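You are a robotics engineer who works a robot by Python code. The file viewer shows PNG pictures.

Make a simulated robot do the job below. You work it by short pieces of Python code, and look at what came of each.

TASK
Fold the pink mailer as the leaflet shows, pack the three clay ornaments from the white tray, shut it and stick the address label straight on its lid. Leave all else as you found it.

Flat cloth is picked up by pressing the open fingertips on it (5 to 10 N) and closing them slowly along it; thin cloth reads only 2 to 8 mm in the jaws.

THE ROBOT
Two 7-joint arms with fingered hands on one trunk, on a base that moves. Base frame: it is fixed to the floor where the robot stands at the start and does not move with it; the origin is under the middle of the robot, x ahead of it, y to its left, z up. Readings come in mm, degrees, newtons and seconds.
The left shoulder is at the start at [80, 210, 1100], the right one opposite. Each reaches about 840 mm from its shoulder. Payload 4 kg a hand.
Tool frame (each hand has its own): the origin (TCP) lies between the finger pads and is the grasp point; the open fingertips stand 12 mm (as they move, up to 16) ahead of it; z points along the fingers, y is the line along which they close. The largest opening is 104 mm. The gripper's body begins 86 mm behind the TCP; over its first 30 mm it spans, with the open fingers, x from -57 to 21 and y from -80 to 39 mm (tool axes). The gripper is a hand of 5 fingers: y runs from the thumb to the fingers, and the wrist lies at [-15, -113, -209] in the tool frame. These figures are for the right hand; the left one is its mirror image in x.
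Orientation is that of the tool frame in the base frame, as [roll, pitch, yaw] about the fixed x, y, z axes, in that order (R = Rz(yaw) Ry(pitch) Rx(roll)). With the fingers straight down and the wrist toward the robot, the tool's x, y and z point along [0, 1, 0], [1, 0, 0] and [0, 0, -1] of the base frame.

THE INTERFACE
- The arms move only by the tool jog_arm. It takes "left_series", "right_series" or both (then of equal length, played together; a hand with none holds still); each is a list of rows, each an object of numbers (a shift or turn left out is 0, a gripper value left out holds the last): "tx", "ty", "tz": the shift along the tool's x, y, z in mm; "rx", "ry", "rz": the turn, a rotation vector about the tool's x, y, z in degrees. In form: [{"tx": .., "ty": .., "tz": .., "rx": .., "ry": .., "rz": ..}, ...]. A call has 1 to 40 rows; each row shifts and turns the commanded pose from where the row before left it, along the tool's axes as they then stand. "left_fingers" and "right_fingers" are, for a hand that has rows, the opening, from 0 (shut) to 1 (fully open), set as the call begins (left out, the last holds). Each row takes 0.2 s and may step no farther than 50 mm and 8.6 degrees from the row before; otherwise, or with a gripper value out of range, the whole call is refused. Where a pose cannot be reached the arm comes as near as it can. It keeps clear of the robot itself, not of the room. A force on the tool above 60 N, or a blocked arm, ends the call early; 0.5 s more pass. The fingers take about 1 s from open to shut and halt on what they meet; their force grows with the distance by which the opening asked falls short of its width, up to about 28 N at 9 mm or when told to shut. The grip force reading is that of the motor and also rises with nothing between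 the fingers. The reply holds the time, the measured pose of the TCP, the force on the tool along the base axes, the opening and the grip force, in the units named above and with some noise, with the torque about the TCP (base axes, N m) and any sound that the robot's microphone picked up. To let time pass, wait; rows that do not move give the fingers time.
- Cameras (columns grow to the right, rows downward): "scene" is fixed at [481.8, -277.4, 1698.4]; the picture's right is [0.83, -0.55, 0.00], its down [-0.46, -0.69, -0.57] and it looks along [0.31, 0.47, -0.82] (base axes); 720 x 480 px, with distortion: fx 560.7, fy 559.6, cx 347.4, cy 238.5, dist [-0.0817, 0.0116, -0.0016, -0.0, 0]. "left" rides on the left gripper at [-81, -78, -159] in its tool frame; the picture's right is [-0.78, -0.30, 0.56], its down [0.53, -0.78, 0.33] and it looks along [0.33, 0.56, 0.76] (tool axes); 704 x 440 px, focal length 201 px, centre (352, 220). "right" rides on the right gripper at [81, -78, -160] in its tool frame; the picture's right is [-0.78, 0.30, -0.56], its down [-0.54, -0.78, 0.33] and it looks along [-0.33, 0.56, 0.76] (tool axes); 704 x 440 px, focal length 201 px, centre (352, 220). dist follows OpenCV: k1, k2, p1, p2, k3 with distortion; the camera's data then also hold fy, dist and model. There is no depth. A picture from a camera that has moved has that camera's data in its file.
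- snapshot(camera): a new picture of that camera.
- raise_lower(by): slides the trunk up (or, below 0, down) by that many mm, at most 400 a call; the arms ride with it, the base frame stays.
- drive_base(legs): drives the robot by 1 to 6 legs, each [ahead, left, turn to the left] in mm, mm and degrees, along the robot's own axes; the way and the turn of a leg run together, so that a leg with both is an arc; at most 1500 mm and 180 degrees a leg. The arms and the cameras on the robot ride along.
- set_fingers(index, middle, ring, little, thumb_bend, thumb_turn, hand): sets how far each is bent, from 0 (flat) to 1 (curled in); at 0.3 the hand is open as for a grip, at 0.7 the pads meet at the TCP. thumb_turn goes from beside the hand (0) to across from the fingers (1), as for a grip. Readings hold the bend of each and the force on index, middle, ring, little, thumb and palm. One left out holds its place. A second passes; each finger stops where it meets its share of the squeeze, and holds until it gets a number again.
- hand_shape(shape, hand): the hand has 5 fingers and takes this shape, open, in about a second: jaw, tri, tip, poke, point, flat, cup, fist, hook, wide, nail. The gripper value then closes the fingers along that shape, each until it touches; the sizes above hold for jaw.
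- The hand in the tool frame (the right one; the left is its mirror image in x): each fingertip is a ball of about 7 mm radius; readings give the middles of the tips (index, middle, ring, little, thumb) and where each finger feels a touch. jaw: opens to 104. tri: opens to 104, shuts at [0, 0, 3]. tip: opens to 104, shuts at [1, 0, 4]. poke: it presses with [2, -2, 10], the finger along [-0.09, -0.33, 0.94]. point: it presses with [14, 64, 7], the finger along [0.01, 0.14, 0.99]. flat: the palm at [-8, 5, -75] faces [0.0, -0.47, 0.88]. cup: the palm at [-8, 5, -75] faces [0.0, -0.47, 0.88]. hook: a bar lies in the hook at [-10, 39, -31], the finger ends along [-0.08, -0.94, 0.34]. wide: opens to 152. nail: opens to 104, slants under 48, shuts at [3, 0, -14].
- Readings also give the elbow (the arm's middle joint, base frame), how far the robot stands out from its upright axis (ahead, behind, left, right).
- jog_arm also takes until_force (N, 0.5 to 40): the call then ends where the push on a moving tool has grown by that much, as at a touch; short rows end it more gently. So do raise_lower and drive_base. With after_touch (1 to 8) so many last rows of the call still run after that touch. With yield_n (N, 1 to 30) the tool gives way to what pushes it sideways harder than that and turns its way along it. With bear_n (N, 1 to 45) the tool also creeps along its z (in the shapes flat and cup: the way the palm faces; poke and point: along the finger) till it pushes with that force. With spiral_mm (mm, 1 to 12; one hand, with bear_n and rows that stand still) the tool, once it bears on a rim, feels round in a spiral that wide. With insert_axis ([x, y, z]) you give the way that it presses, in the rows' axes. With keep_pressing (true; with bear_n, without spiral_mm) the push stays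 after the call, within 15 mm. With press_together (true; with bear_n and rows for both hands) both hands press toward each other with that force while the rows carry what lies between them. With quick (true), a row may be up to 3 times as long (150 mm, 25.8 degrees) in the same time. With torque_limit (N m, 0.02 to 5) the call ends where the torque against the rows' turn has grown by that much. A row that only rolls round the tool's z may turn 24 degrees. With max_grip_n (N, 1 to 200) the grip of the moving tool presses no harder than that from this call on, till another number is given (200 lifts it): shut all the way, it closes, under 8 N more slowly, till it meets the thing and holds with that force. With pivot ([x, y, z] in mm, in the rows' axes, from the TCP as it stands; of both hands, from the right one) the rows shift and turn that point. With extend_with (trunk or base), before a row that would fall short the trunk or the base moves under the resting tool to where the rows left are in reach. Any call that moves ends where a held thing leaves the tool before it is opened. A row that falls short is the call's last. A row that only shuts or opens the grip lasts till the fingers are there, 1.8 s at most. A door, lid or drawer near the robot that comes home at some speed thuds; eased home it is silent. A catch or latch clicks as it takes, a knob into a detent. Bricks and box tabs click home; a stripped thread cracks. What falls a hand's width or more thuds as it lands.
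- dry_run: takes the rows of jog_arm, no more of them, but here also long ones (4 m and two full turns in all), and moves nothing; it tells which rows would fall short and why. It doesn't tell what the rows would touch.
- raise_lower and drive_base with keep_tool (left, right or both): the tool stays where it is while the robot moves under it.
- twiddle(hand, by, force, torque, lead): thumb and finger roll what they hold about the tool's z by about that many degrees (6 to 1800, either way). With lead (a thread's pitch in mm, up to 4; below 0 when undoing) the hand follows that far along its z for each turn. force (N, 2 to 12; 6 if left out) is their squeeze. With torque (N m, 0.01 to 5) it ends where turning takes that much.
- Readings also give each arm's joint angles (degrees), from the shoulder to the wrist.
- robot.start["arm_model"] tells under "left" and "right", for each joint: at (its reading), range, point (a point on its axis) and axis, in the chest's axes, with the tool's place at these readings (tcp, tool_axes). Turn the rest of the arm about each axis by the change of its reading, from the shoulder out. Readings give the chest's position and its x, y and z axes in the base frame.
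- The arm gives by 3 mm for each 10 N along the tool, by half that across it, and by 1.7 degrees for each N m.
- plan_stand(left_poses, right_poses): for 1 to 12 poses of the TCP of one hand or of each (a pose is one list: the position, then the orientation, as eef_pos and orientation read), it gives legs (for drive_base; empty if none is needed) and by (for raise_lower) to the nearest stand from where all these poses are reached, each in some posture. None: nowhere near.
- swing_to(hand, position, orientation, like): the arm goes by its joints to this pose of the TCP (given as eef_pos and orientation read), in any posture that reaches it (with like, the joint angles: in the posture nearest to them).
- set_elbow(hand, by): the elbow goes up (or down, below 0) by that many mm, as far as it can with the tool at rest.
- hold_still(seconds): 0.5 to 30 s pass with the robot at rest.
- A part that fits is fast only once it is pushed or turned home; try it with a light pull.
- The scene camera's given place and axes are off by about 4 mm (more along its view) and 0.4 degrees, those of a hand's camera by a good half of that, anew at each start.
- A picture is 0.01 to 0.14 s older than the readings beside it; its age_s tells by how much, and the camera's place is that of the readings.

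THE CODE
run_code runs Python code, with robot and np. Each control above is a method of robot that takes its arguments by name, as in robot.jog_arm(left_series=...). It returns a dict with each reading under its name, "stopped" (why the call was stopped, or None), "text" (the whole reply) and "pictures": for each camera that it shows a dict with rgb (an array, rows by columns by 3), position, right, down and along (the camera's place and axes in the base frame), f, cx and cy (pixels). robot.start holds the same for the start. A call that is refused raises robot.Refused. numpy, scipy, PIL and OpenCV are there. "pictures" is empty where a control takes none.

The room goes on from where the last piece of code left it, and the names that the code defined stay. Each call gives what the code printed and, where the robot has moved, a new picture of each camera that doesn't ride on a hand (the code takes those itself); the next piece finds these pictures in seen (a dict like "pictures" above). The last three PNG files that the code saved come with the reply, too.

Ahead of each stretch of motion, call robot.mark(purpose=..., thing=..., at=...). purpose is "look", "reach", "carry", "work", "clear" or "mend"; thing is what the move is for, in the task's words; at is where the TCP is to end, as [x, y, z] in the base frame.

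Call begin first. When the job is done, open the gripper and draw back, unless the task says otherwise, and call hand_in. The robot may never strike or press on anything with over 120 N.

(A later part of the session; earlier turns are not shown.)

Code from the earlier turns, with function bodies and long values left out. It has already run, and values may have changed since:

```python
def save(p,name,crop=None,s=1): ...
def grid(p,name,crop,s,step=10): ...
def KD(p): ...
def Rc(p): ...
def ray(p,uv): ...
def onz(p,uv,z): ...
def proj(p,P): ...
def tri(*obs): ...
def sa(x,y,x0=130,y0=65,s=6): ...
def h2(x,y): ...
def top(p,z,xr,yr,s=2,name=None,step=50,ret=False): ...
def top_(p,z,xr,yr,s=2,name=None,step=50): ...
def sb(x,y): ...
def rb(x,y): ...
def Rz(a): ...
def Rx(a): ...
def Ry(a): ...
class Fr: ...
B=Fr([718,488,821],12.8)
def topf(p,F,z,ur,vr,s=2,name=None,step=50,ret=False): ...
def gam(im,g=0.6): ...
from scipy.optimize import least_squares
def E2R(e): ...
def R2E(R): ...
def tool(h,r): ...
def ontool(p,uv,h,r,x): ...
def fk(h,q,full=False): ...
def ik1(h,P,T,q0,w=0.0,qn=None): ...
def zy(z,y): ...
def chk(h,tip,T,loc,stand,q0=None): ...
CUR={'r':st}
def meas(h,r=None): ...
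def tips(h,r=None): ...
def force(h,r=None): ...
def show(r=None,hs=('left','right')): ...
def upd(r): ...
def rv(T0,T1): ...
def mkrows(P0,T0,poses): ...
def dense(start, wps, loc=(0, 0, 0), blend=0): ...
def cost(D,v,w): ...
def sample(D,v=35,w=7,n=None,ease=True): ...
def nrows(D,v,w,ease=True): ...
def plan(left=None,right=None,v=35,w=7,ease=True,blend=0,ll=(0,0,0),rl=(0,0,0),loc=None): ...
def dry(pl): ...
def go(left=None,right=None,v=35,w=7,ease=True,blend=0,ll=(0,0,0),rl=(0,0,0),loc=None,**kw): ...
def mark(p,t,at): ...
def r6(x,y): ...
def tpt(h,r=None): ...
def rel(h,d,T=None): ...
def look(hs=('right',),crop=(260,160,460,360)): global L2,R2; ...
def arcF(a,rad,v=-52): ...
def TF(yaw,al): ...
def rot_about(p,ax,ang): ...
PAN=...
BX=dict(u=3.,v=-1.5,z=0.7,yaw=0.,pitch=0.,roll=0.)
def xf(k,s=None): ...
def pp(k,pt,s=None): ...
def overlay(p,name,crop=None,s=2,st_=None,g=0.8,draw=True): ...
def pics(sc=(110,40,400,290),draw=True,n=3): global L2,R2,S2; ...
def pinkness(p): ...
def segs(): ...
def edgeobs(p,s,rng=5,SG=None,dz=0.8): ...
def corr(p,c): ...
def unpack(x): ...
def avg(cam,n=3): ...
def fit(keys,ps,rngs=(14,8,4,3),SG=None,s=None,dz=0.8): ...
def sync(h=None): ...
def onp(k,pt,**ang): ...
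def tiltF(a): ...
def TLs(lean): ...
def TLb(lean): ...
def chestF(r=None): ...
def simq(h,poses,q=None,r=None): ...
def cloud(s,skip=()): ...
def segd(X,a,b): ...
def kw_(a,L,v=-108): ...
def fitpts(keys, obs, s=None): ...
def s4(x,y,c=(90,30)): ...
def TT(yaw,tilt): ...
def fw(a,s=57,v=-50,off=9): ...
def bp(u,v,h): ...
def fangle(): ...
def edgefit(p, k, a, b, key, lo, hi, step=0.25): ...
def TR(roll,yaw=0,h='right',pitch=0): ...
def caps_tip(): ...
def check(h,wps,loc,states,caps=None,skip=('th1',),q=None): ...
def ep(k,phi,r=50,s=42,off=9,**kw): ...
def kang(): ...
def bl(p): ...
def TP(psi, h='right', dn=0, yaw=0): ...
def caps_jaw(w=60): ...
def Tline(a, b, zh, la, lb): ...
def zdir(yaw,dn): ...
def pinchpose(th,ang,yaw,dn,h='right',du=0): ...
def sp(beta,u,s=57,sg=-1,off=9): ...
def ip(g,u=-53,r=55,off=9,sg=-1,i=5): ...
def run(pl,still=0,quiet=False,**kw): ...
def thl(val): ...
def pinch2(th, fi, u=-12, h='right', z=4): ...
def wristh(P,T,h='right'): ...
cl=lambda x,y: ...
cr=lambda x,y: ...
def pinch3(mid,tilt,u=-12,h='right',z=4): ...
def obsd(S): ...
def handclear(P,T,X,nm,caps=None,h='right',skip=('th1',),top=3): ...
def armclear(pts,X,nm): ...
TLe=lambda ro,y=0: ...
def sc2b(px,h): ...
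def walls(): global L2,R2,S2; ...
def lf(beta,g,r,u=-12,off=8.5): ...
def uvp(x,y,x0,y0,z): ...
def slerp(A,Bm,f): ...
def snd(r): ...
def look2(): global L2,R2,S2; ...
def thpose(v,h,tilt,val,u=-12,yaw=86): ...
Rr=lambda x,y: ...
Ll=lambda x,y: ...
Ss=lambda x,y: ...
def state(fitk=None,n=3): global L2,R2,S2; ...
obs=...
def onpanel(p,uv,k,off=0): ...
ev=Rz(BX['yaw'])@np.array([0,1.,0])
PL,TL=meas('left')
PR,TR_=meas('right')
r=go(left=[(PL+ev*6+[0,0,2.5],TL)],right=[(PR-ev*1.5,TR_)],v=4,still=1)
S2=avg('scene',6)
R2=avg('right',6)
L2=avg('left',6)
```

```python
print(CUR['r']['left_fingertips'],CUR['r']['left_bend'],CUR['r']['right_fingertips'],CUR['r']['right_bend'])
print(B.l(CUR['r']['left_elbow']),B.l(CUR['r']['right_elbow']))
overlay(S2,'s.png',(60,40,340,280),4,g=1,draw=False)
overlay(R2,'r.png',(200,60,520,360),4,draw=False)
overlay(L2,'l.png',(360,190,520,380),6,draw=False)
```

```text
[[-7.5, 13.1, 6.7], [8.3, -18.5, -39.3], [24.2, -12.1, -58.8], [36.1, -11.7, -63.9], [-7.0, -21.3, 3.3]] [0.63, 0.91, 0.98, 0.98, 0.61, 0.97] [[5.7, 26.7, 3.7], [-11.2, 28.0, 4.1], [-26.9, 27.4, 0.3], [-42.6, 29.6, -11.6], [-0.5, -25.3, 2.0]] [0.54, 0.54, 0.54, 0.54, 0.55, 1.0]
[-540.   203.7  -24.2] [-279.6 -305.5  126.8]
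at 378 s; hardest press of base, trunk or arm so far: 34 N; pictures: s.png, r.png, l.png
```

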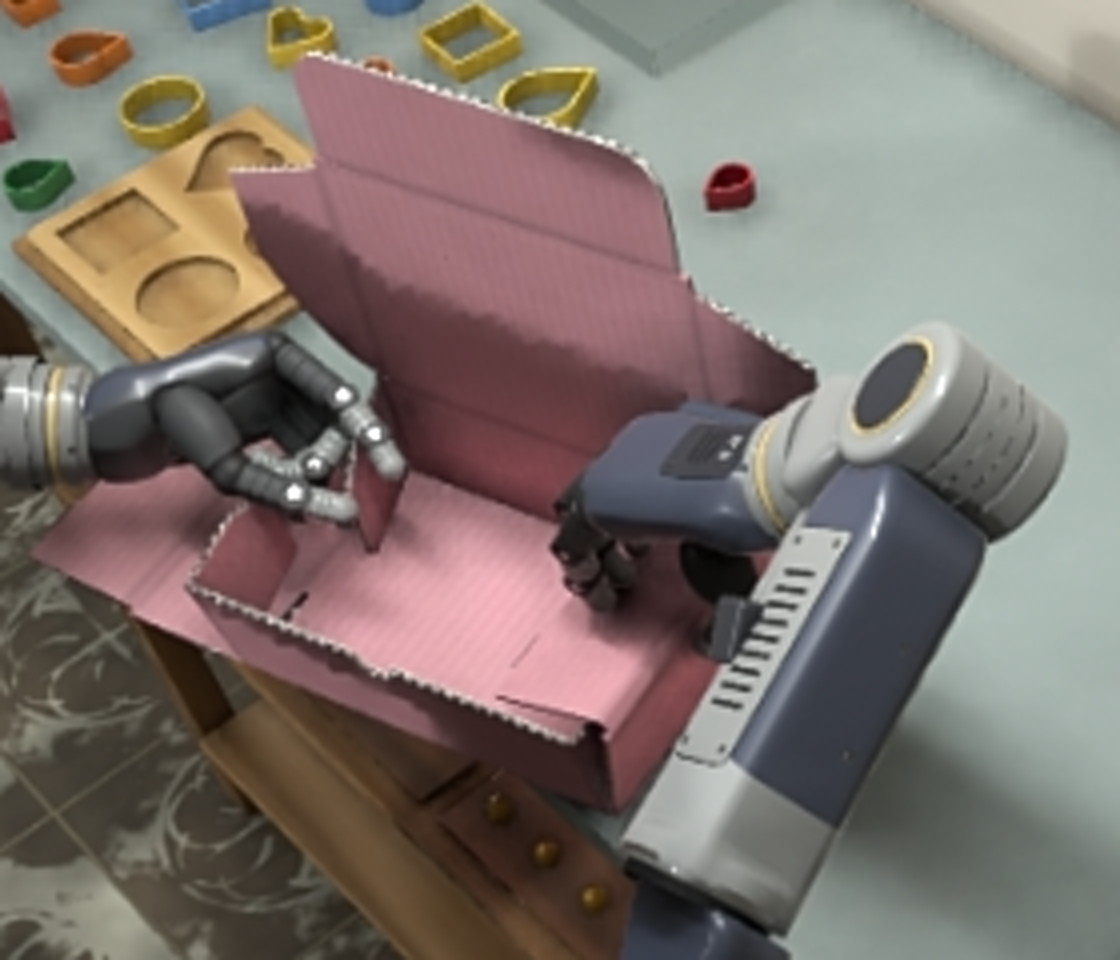

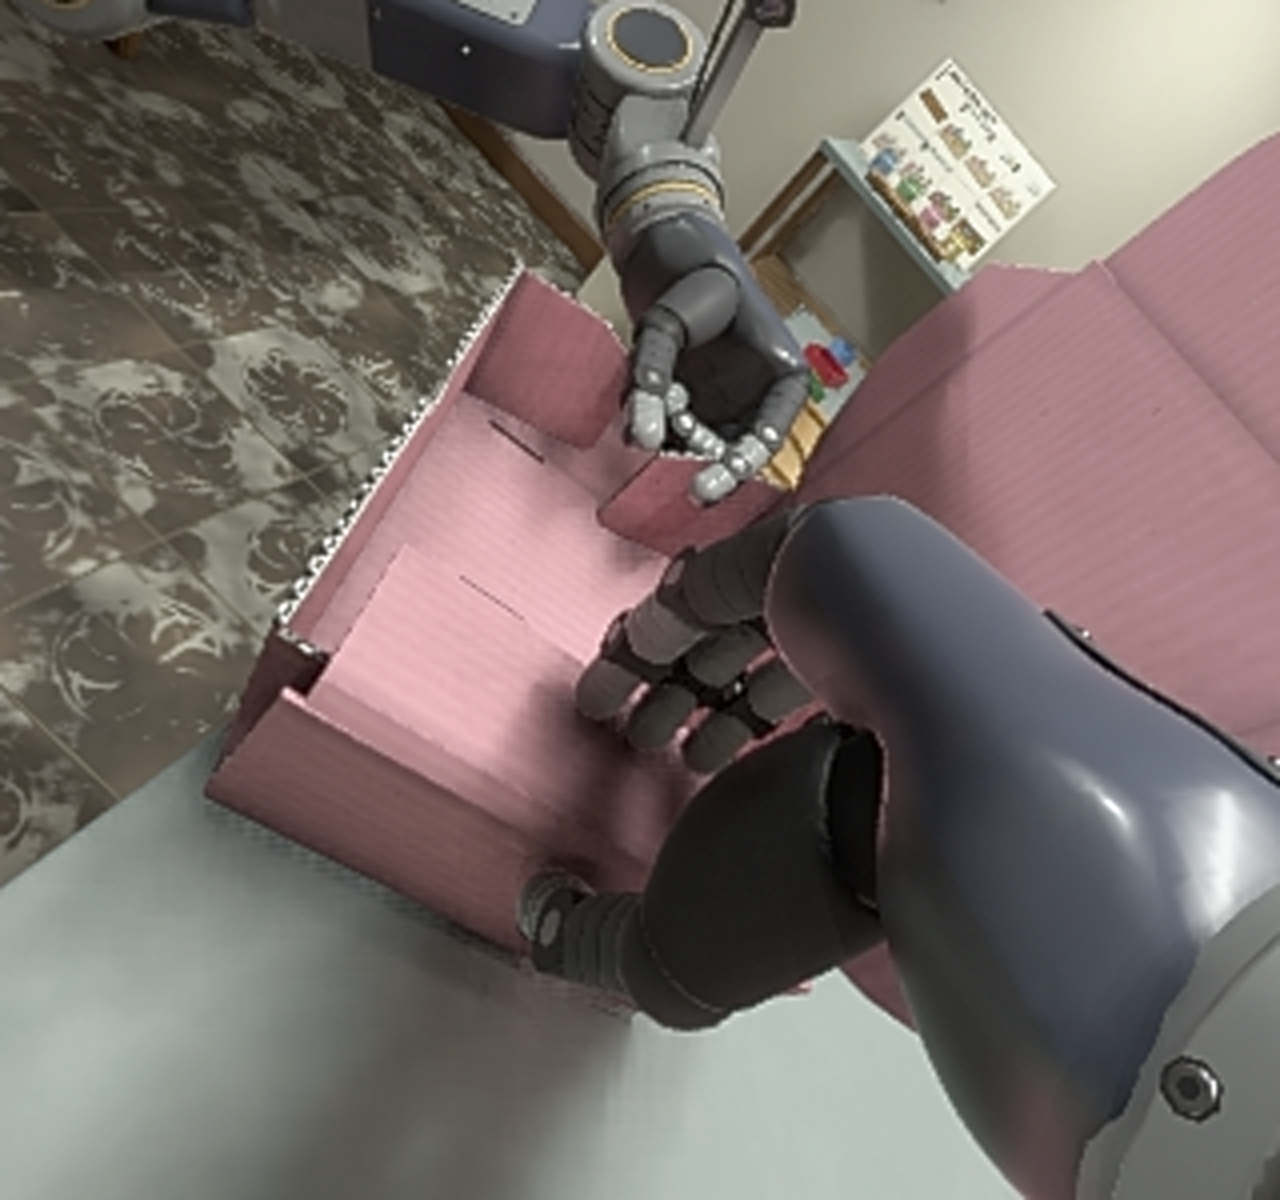

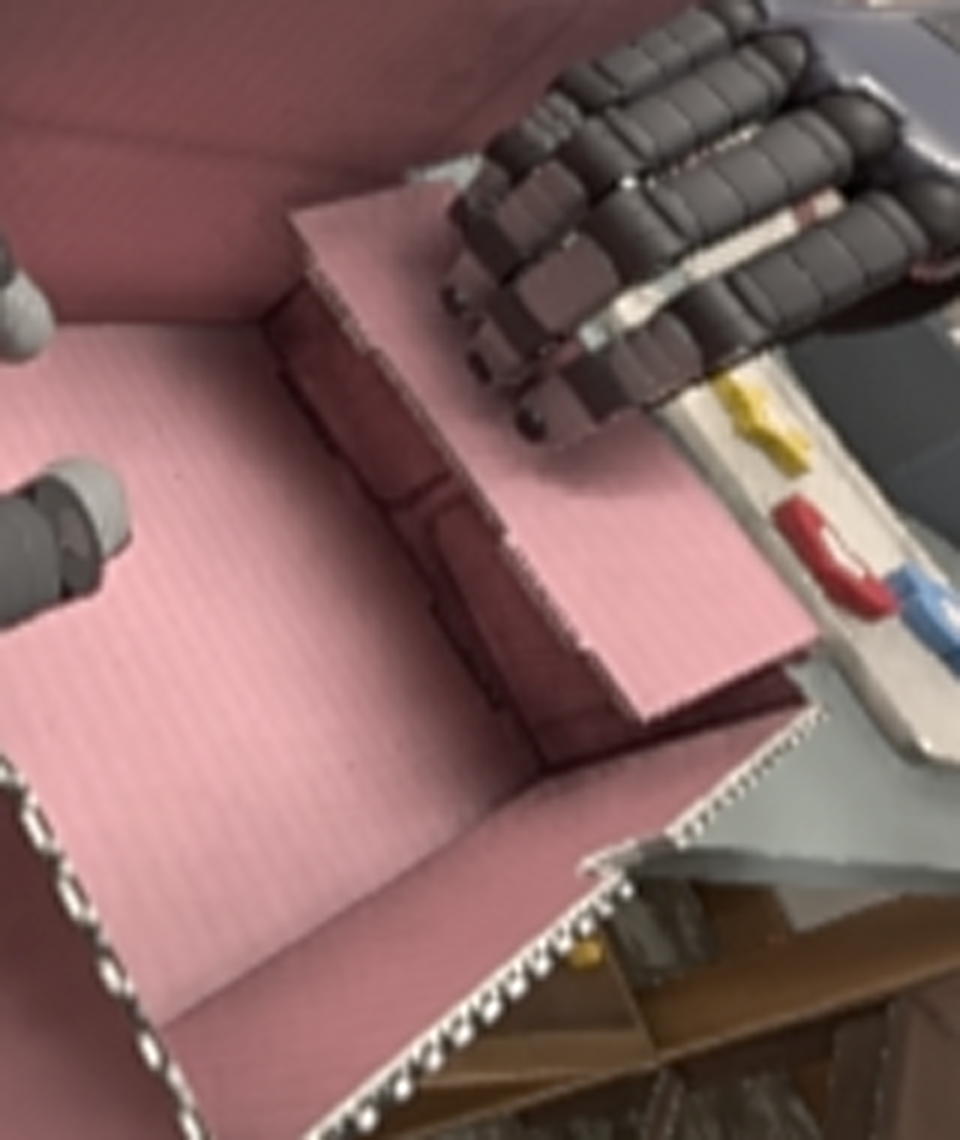

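```python
L6=lambda x,y:uvp(x,y,360,190,6)
obs=[(R2,Rr(205,793),'floor',[(-73,-114,0)]),(R2,Rr(809,992),'oR',[(73,-183,-1)]),(R2,Rr(282,691),'oR',[(-73,-183,-1)]),(R2,Rr(523,268),'F',[(-140.5,110,0)]),(R2,Rr(281,626),'F',[(-140.5,-110,0)]),
(R2,Rr(987,265),'wL',[(252,162,0)]),(R2,Rr(404,544),'iR',[(-66,-256,0)]),
(S2,Ss(189,586),'F',[(-140.5,110,0)]),(S2,Ss(577,742),'F',[(-140.5,-110,0)]),(S2,Ss(617,810),'floor',[(-73,-114,0)]),(S2,Ss(231,173),'wL',[(252,162,0)]),(S2,Ss(817,371),'wR',[(252,-162,0)]),(S2,Ss(32,552),'iL',[(-66,256,0)]),(S2,Ss(497,696),'iR',[(-66,-256,0)]),
(L2,L6(289,214),'iR',[(66,-256,0)]),(L2,L6(646,720),'iR',[(-66,-256,0)]),(L2,L6(820,712),'F',[(-140.5,-110,0)]),(L2,L6(820,635),'iR',[(-69,-189.5,-1)]),(L2,L6(262,320),'floor',[(70,-110,1)]),(L2,L6(545,772),'floor',[(-70,-110,1)])]
BX.update(rR=35,iR=80,F=80)
fitpts(['u','v','yaw','F','K','oR','rR','iR','oL'],obs)
fitpts(['eFL'],[(S2,Ss(295,562),'eFL',[(-74.5,177.5,0)]),(R2,Rr(592,446),'eFL',[(-74.5,177.5,0)])])
fitpts(['eKL'],[(S2,Ss(376,551),'eKL',[(74.5,177.5,0)]),(R2,Rr(598,518),'eKL',[(74.5,177.5,0)])])
print(bl(tips('right')),bl(tips('left')),bl(meas('right')[0]))
for k,pt in [('oR',(0,-183,0)),('rR',(0,-189.5,0)),('iR',(0,-256,0)),('eFR',(-135,-152,0)),('eFR',(-138.5,-110,0)),('eKR',(135,-152,0))]: print(k,bl(pp(k,pt)))
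overlay(R2,'r.png',(240,170,360,280),10,g=0.6)
```

```text
fitpts {'u': -108.3, 'v': 27.5, 'yaw': 18.4, 'F': 82.6, 'K': 89.3, 'oR': 81.4, 'rR': 40.0, 'iR': 74.4, 'oL': 1.6} res [-2.1 -0.3 -0.9 -0.9 -0.9  0.5 -0.2 -1.5 -1.3 -0.5 -0.2 -0.3 -0.9 -0.2  0.3 -1.4 -0.8 -0.7  0.5  1.4  0.6 -0.5 -0.2  0.4  0.4 -0.2  0.5 -1.2 -1.  -1.3 -1.1 -1.5 -0.4
 -2.  -0.1 -1.2 -2.3  0.4 -0.9  0.3]
fitpts {'eFL': 76.9} res [ 0.2 -4.7 -1.   0.8]
fitpts {'eKL': 109.2} res [-0.2  1.4 -2.2  0.4]
[[  -7.   -76.8   71.2]
 [   9.9  -75.4   71.1]
 [  25.6  -77.    74.6]
 [  41.3  -77.8   86.7]
 [  -0.9 -127.6   60.1]] [[ 26.9  71.1  62.3]
 [  0.1 122.5  60.2]
 [  9.1 145.2  51.6]
 [ 10.8 153.7  42. ]
 [ -7.   77.7  61.1]] [  -1.3 -103.6   68.2]
oR [  -0.  -123.5   70.1]
rR [  -0.  -120.1   75.7]
iR [ -0.  -56.1  57.6]
eFR [ -38.1 -110.    69.3]
eFR [ -80.2 -110.    67.3]
eKR [  30.2 -110.    64.9]
at 378 s; hardest press of base, trunk or arm so far: 34 N; pictures: r.png
```

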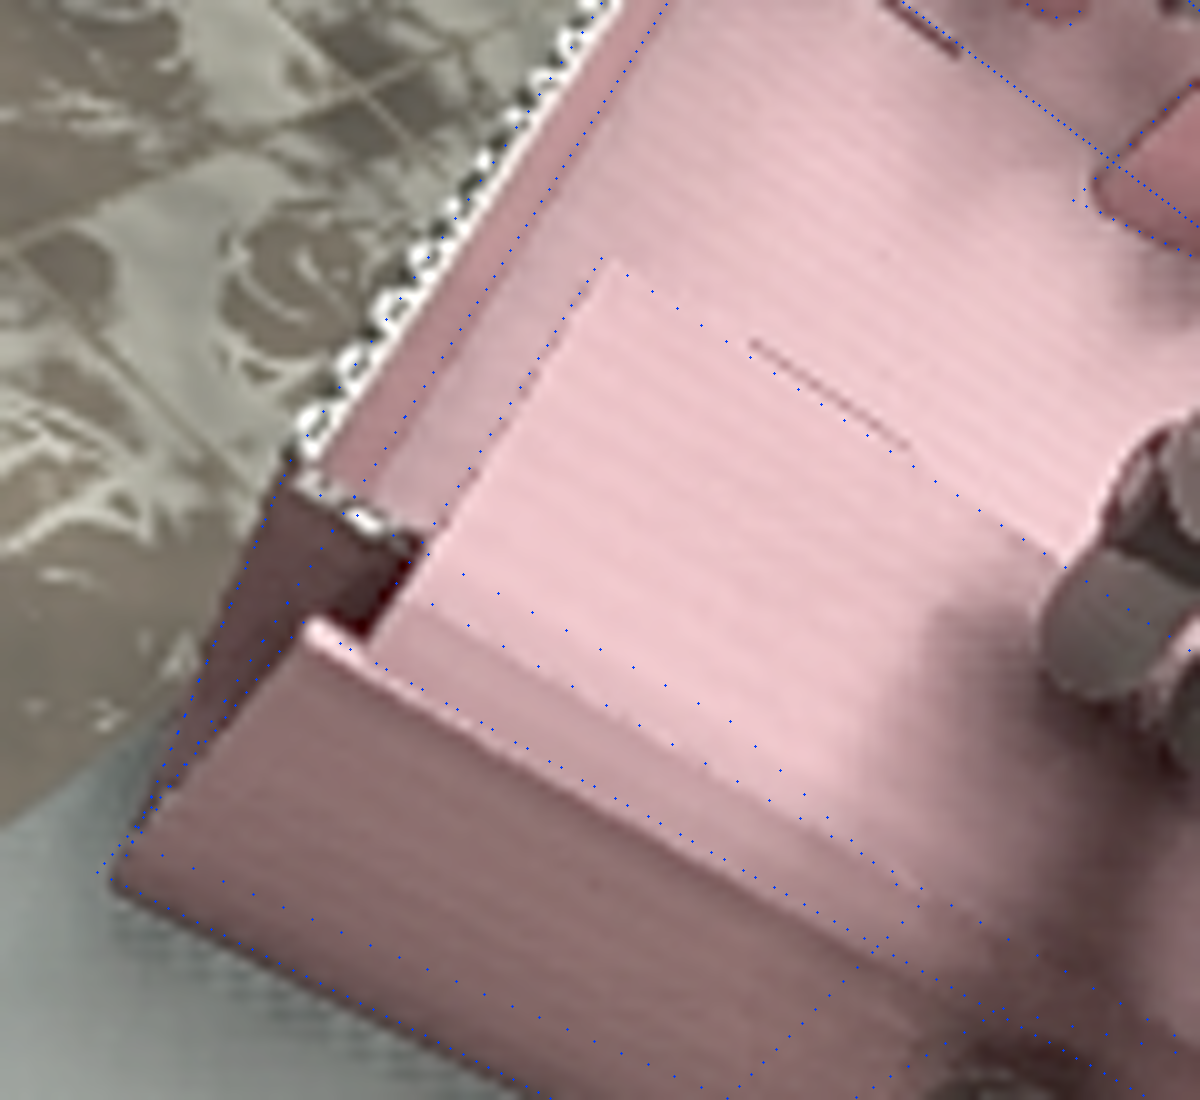

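```python
ev=Rz(BX['yaw'])@np.array([0,1.,0]); eu=Rz(BX['yaw'])@np.array([1.,0,0])
mark('mend','pink mailer: set the fingers for the ridge and the inner wall',meas('right')[0])
r=upd(robot.set_fingers(index=0.36,middle=0.36,ring=0.36,little=0.86,hand='right')); show(r); snd(r)
print(r['right_bend'],r['right_fingertips']); print(bl(tips('right')))
R2=avg('right',4); L2=avg('left',4)
overlay(R2,'r.png',(240,120,480,330),5,draw=False)
overlay(L2,'l.png',(380,160,540,340),6,draw=False)
```

```text
t 379.2 stopped: None | base [123.4, 329.2, 13.0] chest z 1097.3
  TEXT ['left_touch: [[-1.6, 21.4, -20.3], [7.2, 26.6, -23.3], -, -, -]', 'right_touch: [-, -, -, -, [0.5, -22.0, 4.0]]', 'hardest press of base, trunk or arm so far: 34 N']
  left P [-119.6  109.    56.4] cmd-P [0.  0.  0.2] dang 0.0 F [ 0.2 -0.3  1.2] w 19.0 ff [1.6, 1.1, 0.1, 0.1, 0.1, 0.1] 
     q [69.7, 4.7, -51.7, 108.2, 66.8, -63.4, 17.8] idx [-105.2  103.4   62.1] thumb [-139.4   98.9   60.9]
  right P [-76.8 -71.6  68.4] cmd-P [-0.1  0.3 -0.2] dang 0.0 F [ 0.6 -0.5 -0.3] w 59.3 ff [0.1, 0.1, 0.0, 0.0, 0.6, 0.0] 
     q [13.4, 63.7, -34.0, 53.8, 85.6, -104.3, -76.2] idx [-96.4 -29.6  75.3] thumb [-67.8 -97.5  57.7]
[0.4, 0.36, 0.36, 0.72, 0.53, 1.0] [[5.5, 46.3, 4.6], [-10.4, 51.0, 3.9], [-27.7, 52.2, 0.2], [-39.6, 7.0, -16.4], [-0.4, -29.2, 3.7]]
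[[  -6.7  -57.9   75.3]
 [   9.2  -53.5   77.1]
 [  26.5  -53.3   81. ]
 [  38.3 -101.2   86. ]
 [  -1.  -131.3   57.7]]
at 379 s; hardest press of base, trunk or arm so far: 34 N; pictures: scene, r.png, l.png
```

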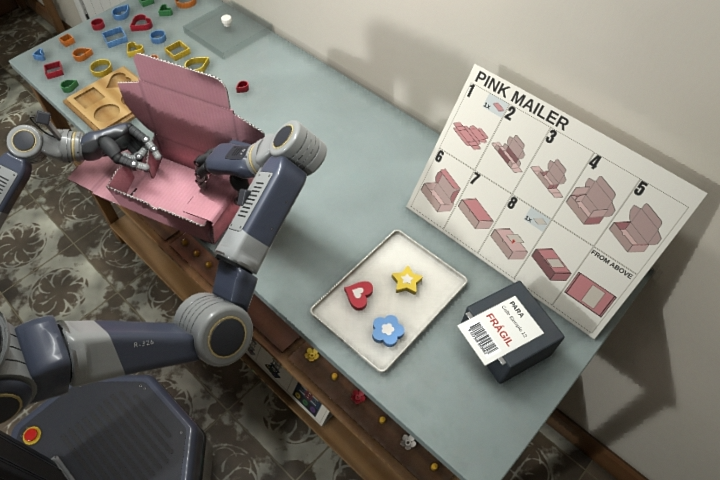

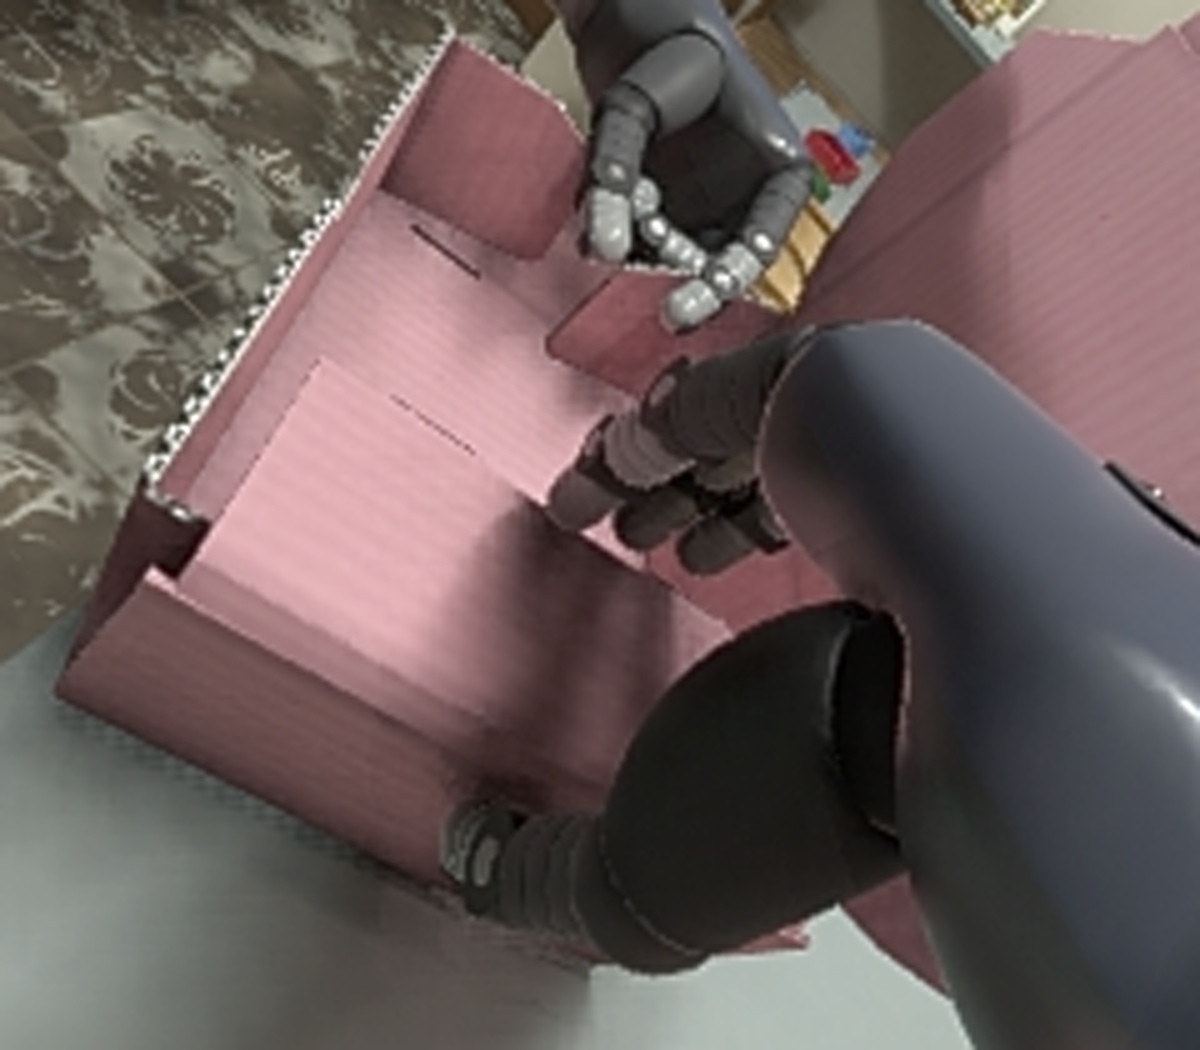

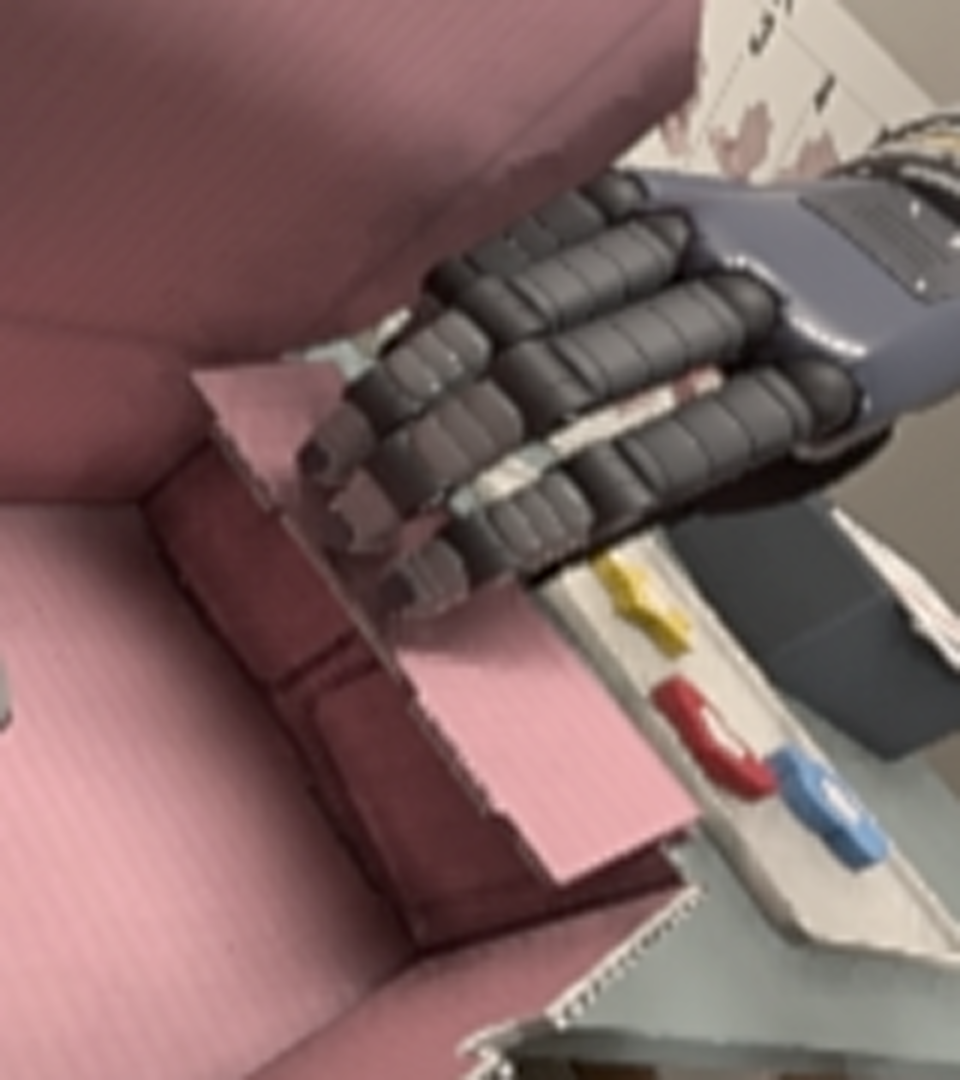

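```python
r=upd(robot.hold_still(seconds=0.5)); print(r['right_bend'],r['right_fingertips'],r['right_finger forces'],r['right_touch']); print(bl(tips('right')))
```

```text
[0.38, 0.36, 0.36, 0.76, 0.53, 1.0] [[5.7, 49.6, 5.0], [-10.9, 51.3, 3.7], [-27.7, 52.2, 0.2], [-37.4, -2.4, -20.0], [-0.4, -29.2, 3.7]] [0.1, 0.0, 0.0, 0.0, 0.7, 0.1] [None, None, None, None, [0.4, -22.6, 4.2]]
[[  -6.9  -54.6   75.7]
 [   9.7  -53.3   77.4]
 [  26.5  -53.3   81. ]
 [  36.1 -111.2   87.2]
 [  -1.  -131.3   57.7]]
at 380 s; hardest press of base, trunk or arm so far: 34 N; pictures: scene
```

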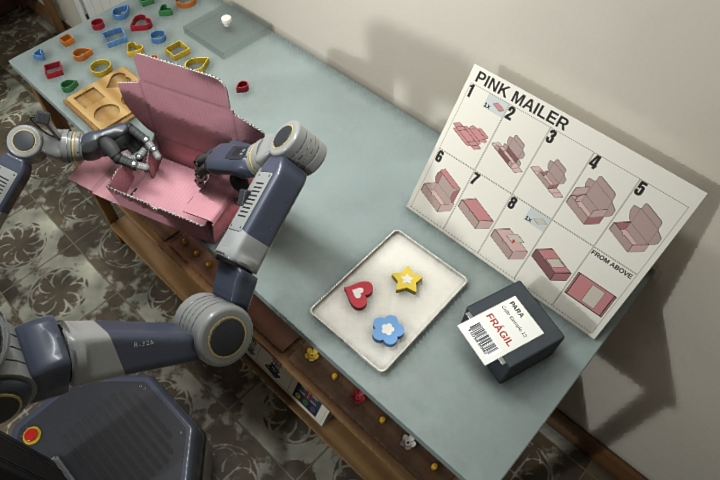

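```python
r=upd(robot.hold_still(seconds=1.5)); print(r['right_bend'],r['right_fingertips'],r['right_finger forces'],r['right_touch']); print(bl(tips('right')))
R2=avg('right',4); L2=avg('left',4); S2=avg('scene',4)
overlay(R2,'r.png',(240,120,480,330),5,draw=True)
overlay(L2,'l.png',(380,160,540,340),6,draw=True)
overlay(S2,'s.png',(180,140,290,250),9,draw=False,g=0.7)
```

```text
[0.36, 0.36, 0.36, 0.82, 0.54, 1.0] [[6.2, 52.5, 3.6], [-10.9, 51.3, 3.7], [-27.7, 52.2, 0.2], [-33.0, -13.1, -32.1], [-0.4, -29.2, 3.7]] [0.1, 0.1, 0.1, 0.0, 0.8, 0.0] [None, None, None, None, [-0.1, -21.9, 3.8]]
[[  -7.4  -52.1   77.8]
 [   9.7  -53.3   77.4]
 [  26.5  -53.3   81. ]
 [  31.7 -124.5   96.3]
 [  -1.  -131.3   57.7]]
at 381 s; hardest press of base, trunk or arm so far: 34 N; pictures: scene, r.png, l.png, s.png
```

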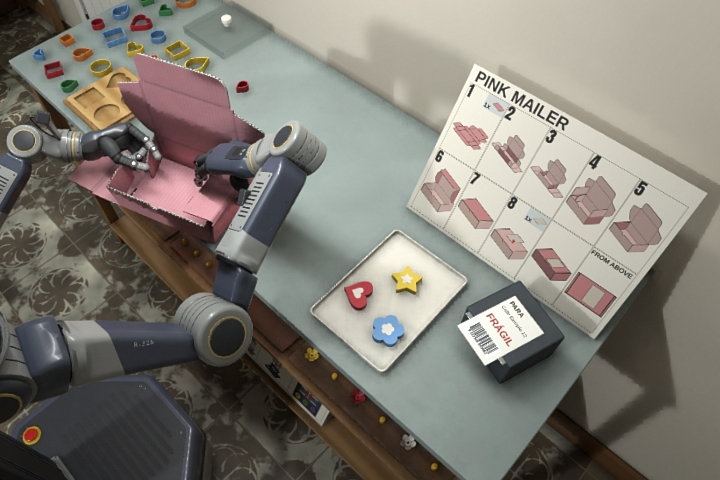

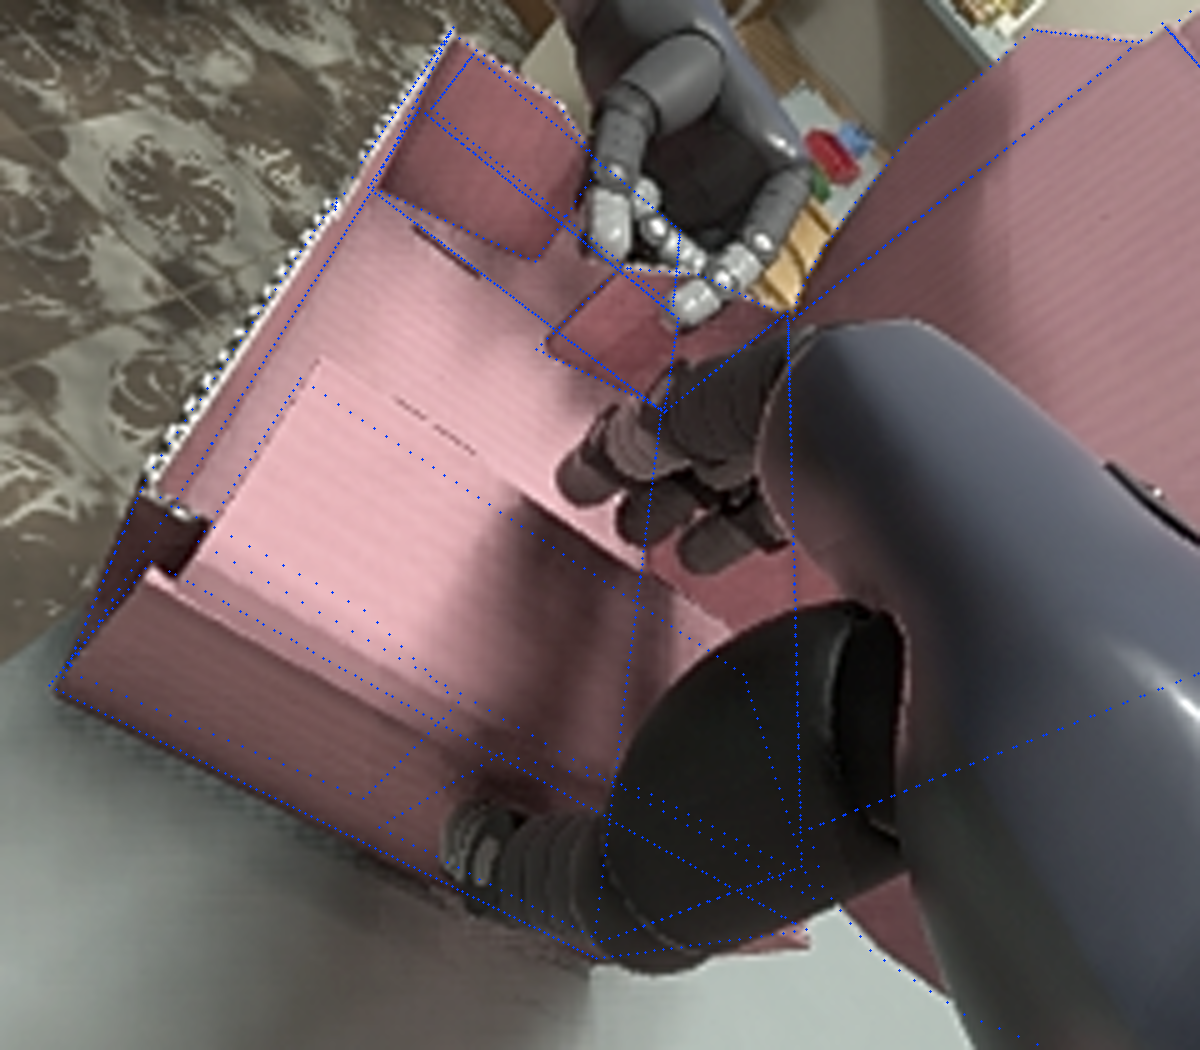

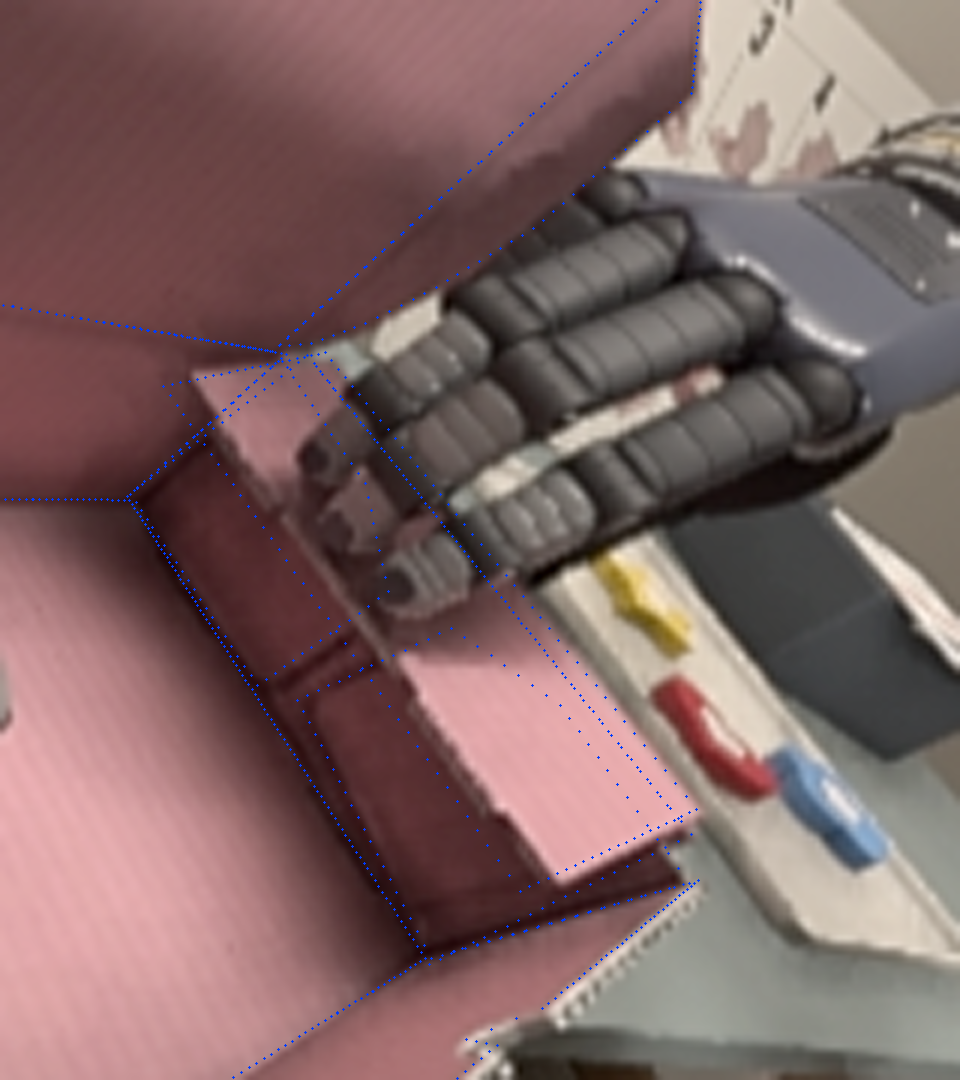

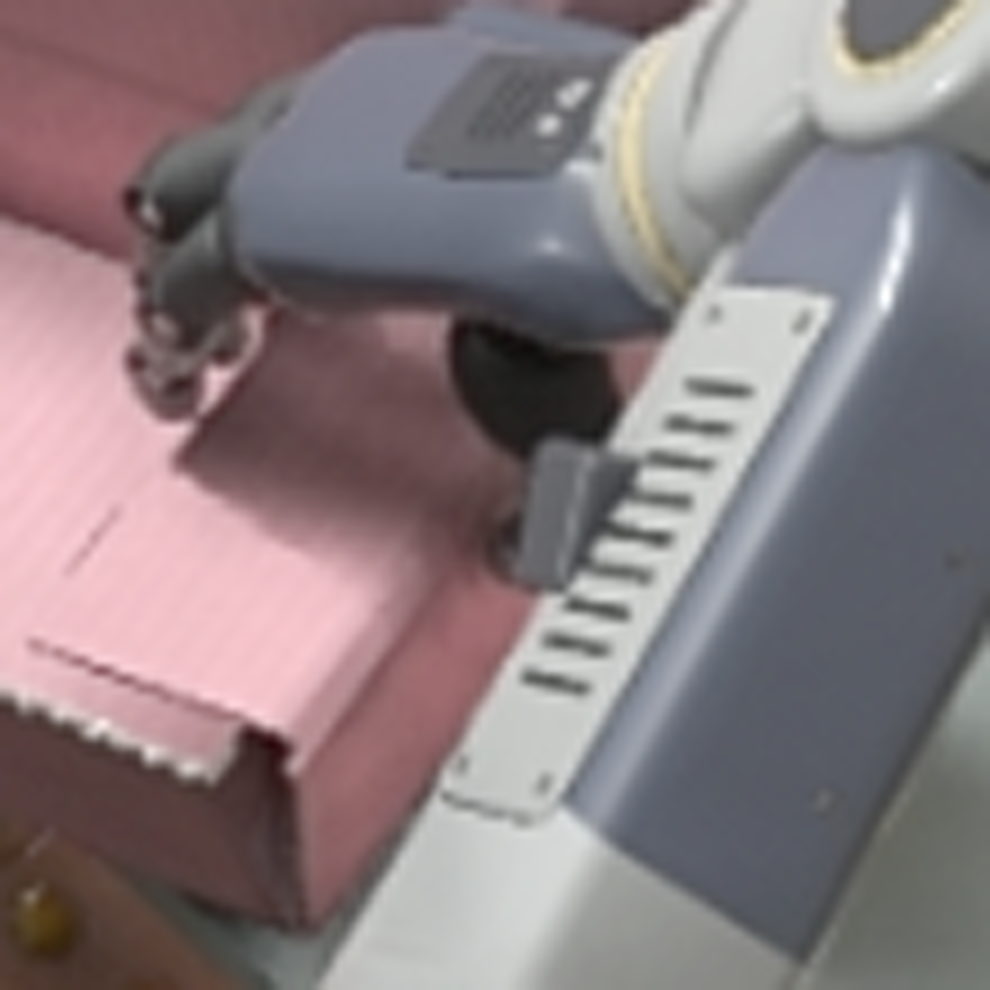

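```python
sync('right'); P,T=meas('right')
tgt=P+ev*11+[0,0,-3]
mark('work','pink mailer: right outer wall upright',tgt)
r=go(right=[(tgt,T)],v=3,ease=False,until_force=3); snd(r)
print(r['right_bend'],r['right_fingertips'][3],bl(tips('right')),force('left'),r['left_finger forces'])
R2=avg('right',4); L2=avg('left',4); S2=avg('scene',4)
overlay(R2,'r.png',(240,120,480,330),5,draw=True)
overlay(L2,'l.png',(380,160,540,340),6,draw=True)
overlay(S2,'s.png',(180,140,290,250),9,draw=False,g=0.7)
```

```text
t 382.5 stopped: None | base [123.4, 329.2, 13.0] chest z 1097.3
  TEXT ['left_touch: [[-1.8, 21.1, -20.0], [8.1, 26.0, -23.2], -, -, -]', 'right_touch: [-, -, -, -, [-0.6, -22.7, 4.5]]', "right joints allow a turn about the tool's z of: [140.0, -40.0]", 'hardest press of base, trunk or arm so far: 34 N']
  right P [-81.6 -62.2  67.4] cmd-P [ 1.4  1.  -2. ] dang 0.1 F [ 1.1 -2.3  0.4] w 66.1 ff [0.1, 0.0, 0.1, 0.0, 1.6, 0.0] 
     q [12.6, 62.9, -34.1, 55.2, 85.2, -103.4, -74.9] idx [-103.8  -14.9   76.7] thumb [-72.8 -87.9  57. ]
[0.36, 0.36, 0.36, 0.86, 0.54, 1.0] [-32.5, -13.4, -39.4] [[  -9.1  -41.7   76.7]
 [   8.   -42.8   76.3]
 [  24.8  -42.8   80. ]
 [  29.5 -116.1  102.4]
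 [  -2.7 -120.6   57. ]] [-0.4  0.1  2.5] [1.7, 1.4, 0.0, 0.0, 0.0, 0.0]
at 383 s; hardest press of base, trunk or arm so far: 34 N; pictures: scene, r.png, l.png, s.png
```

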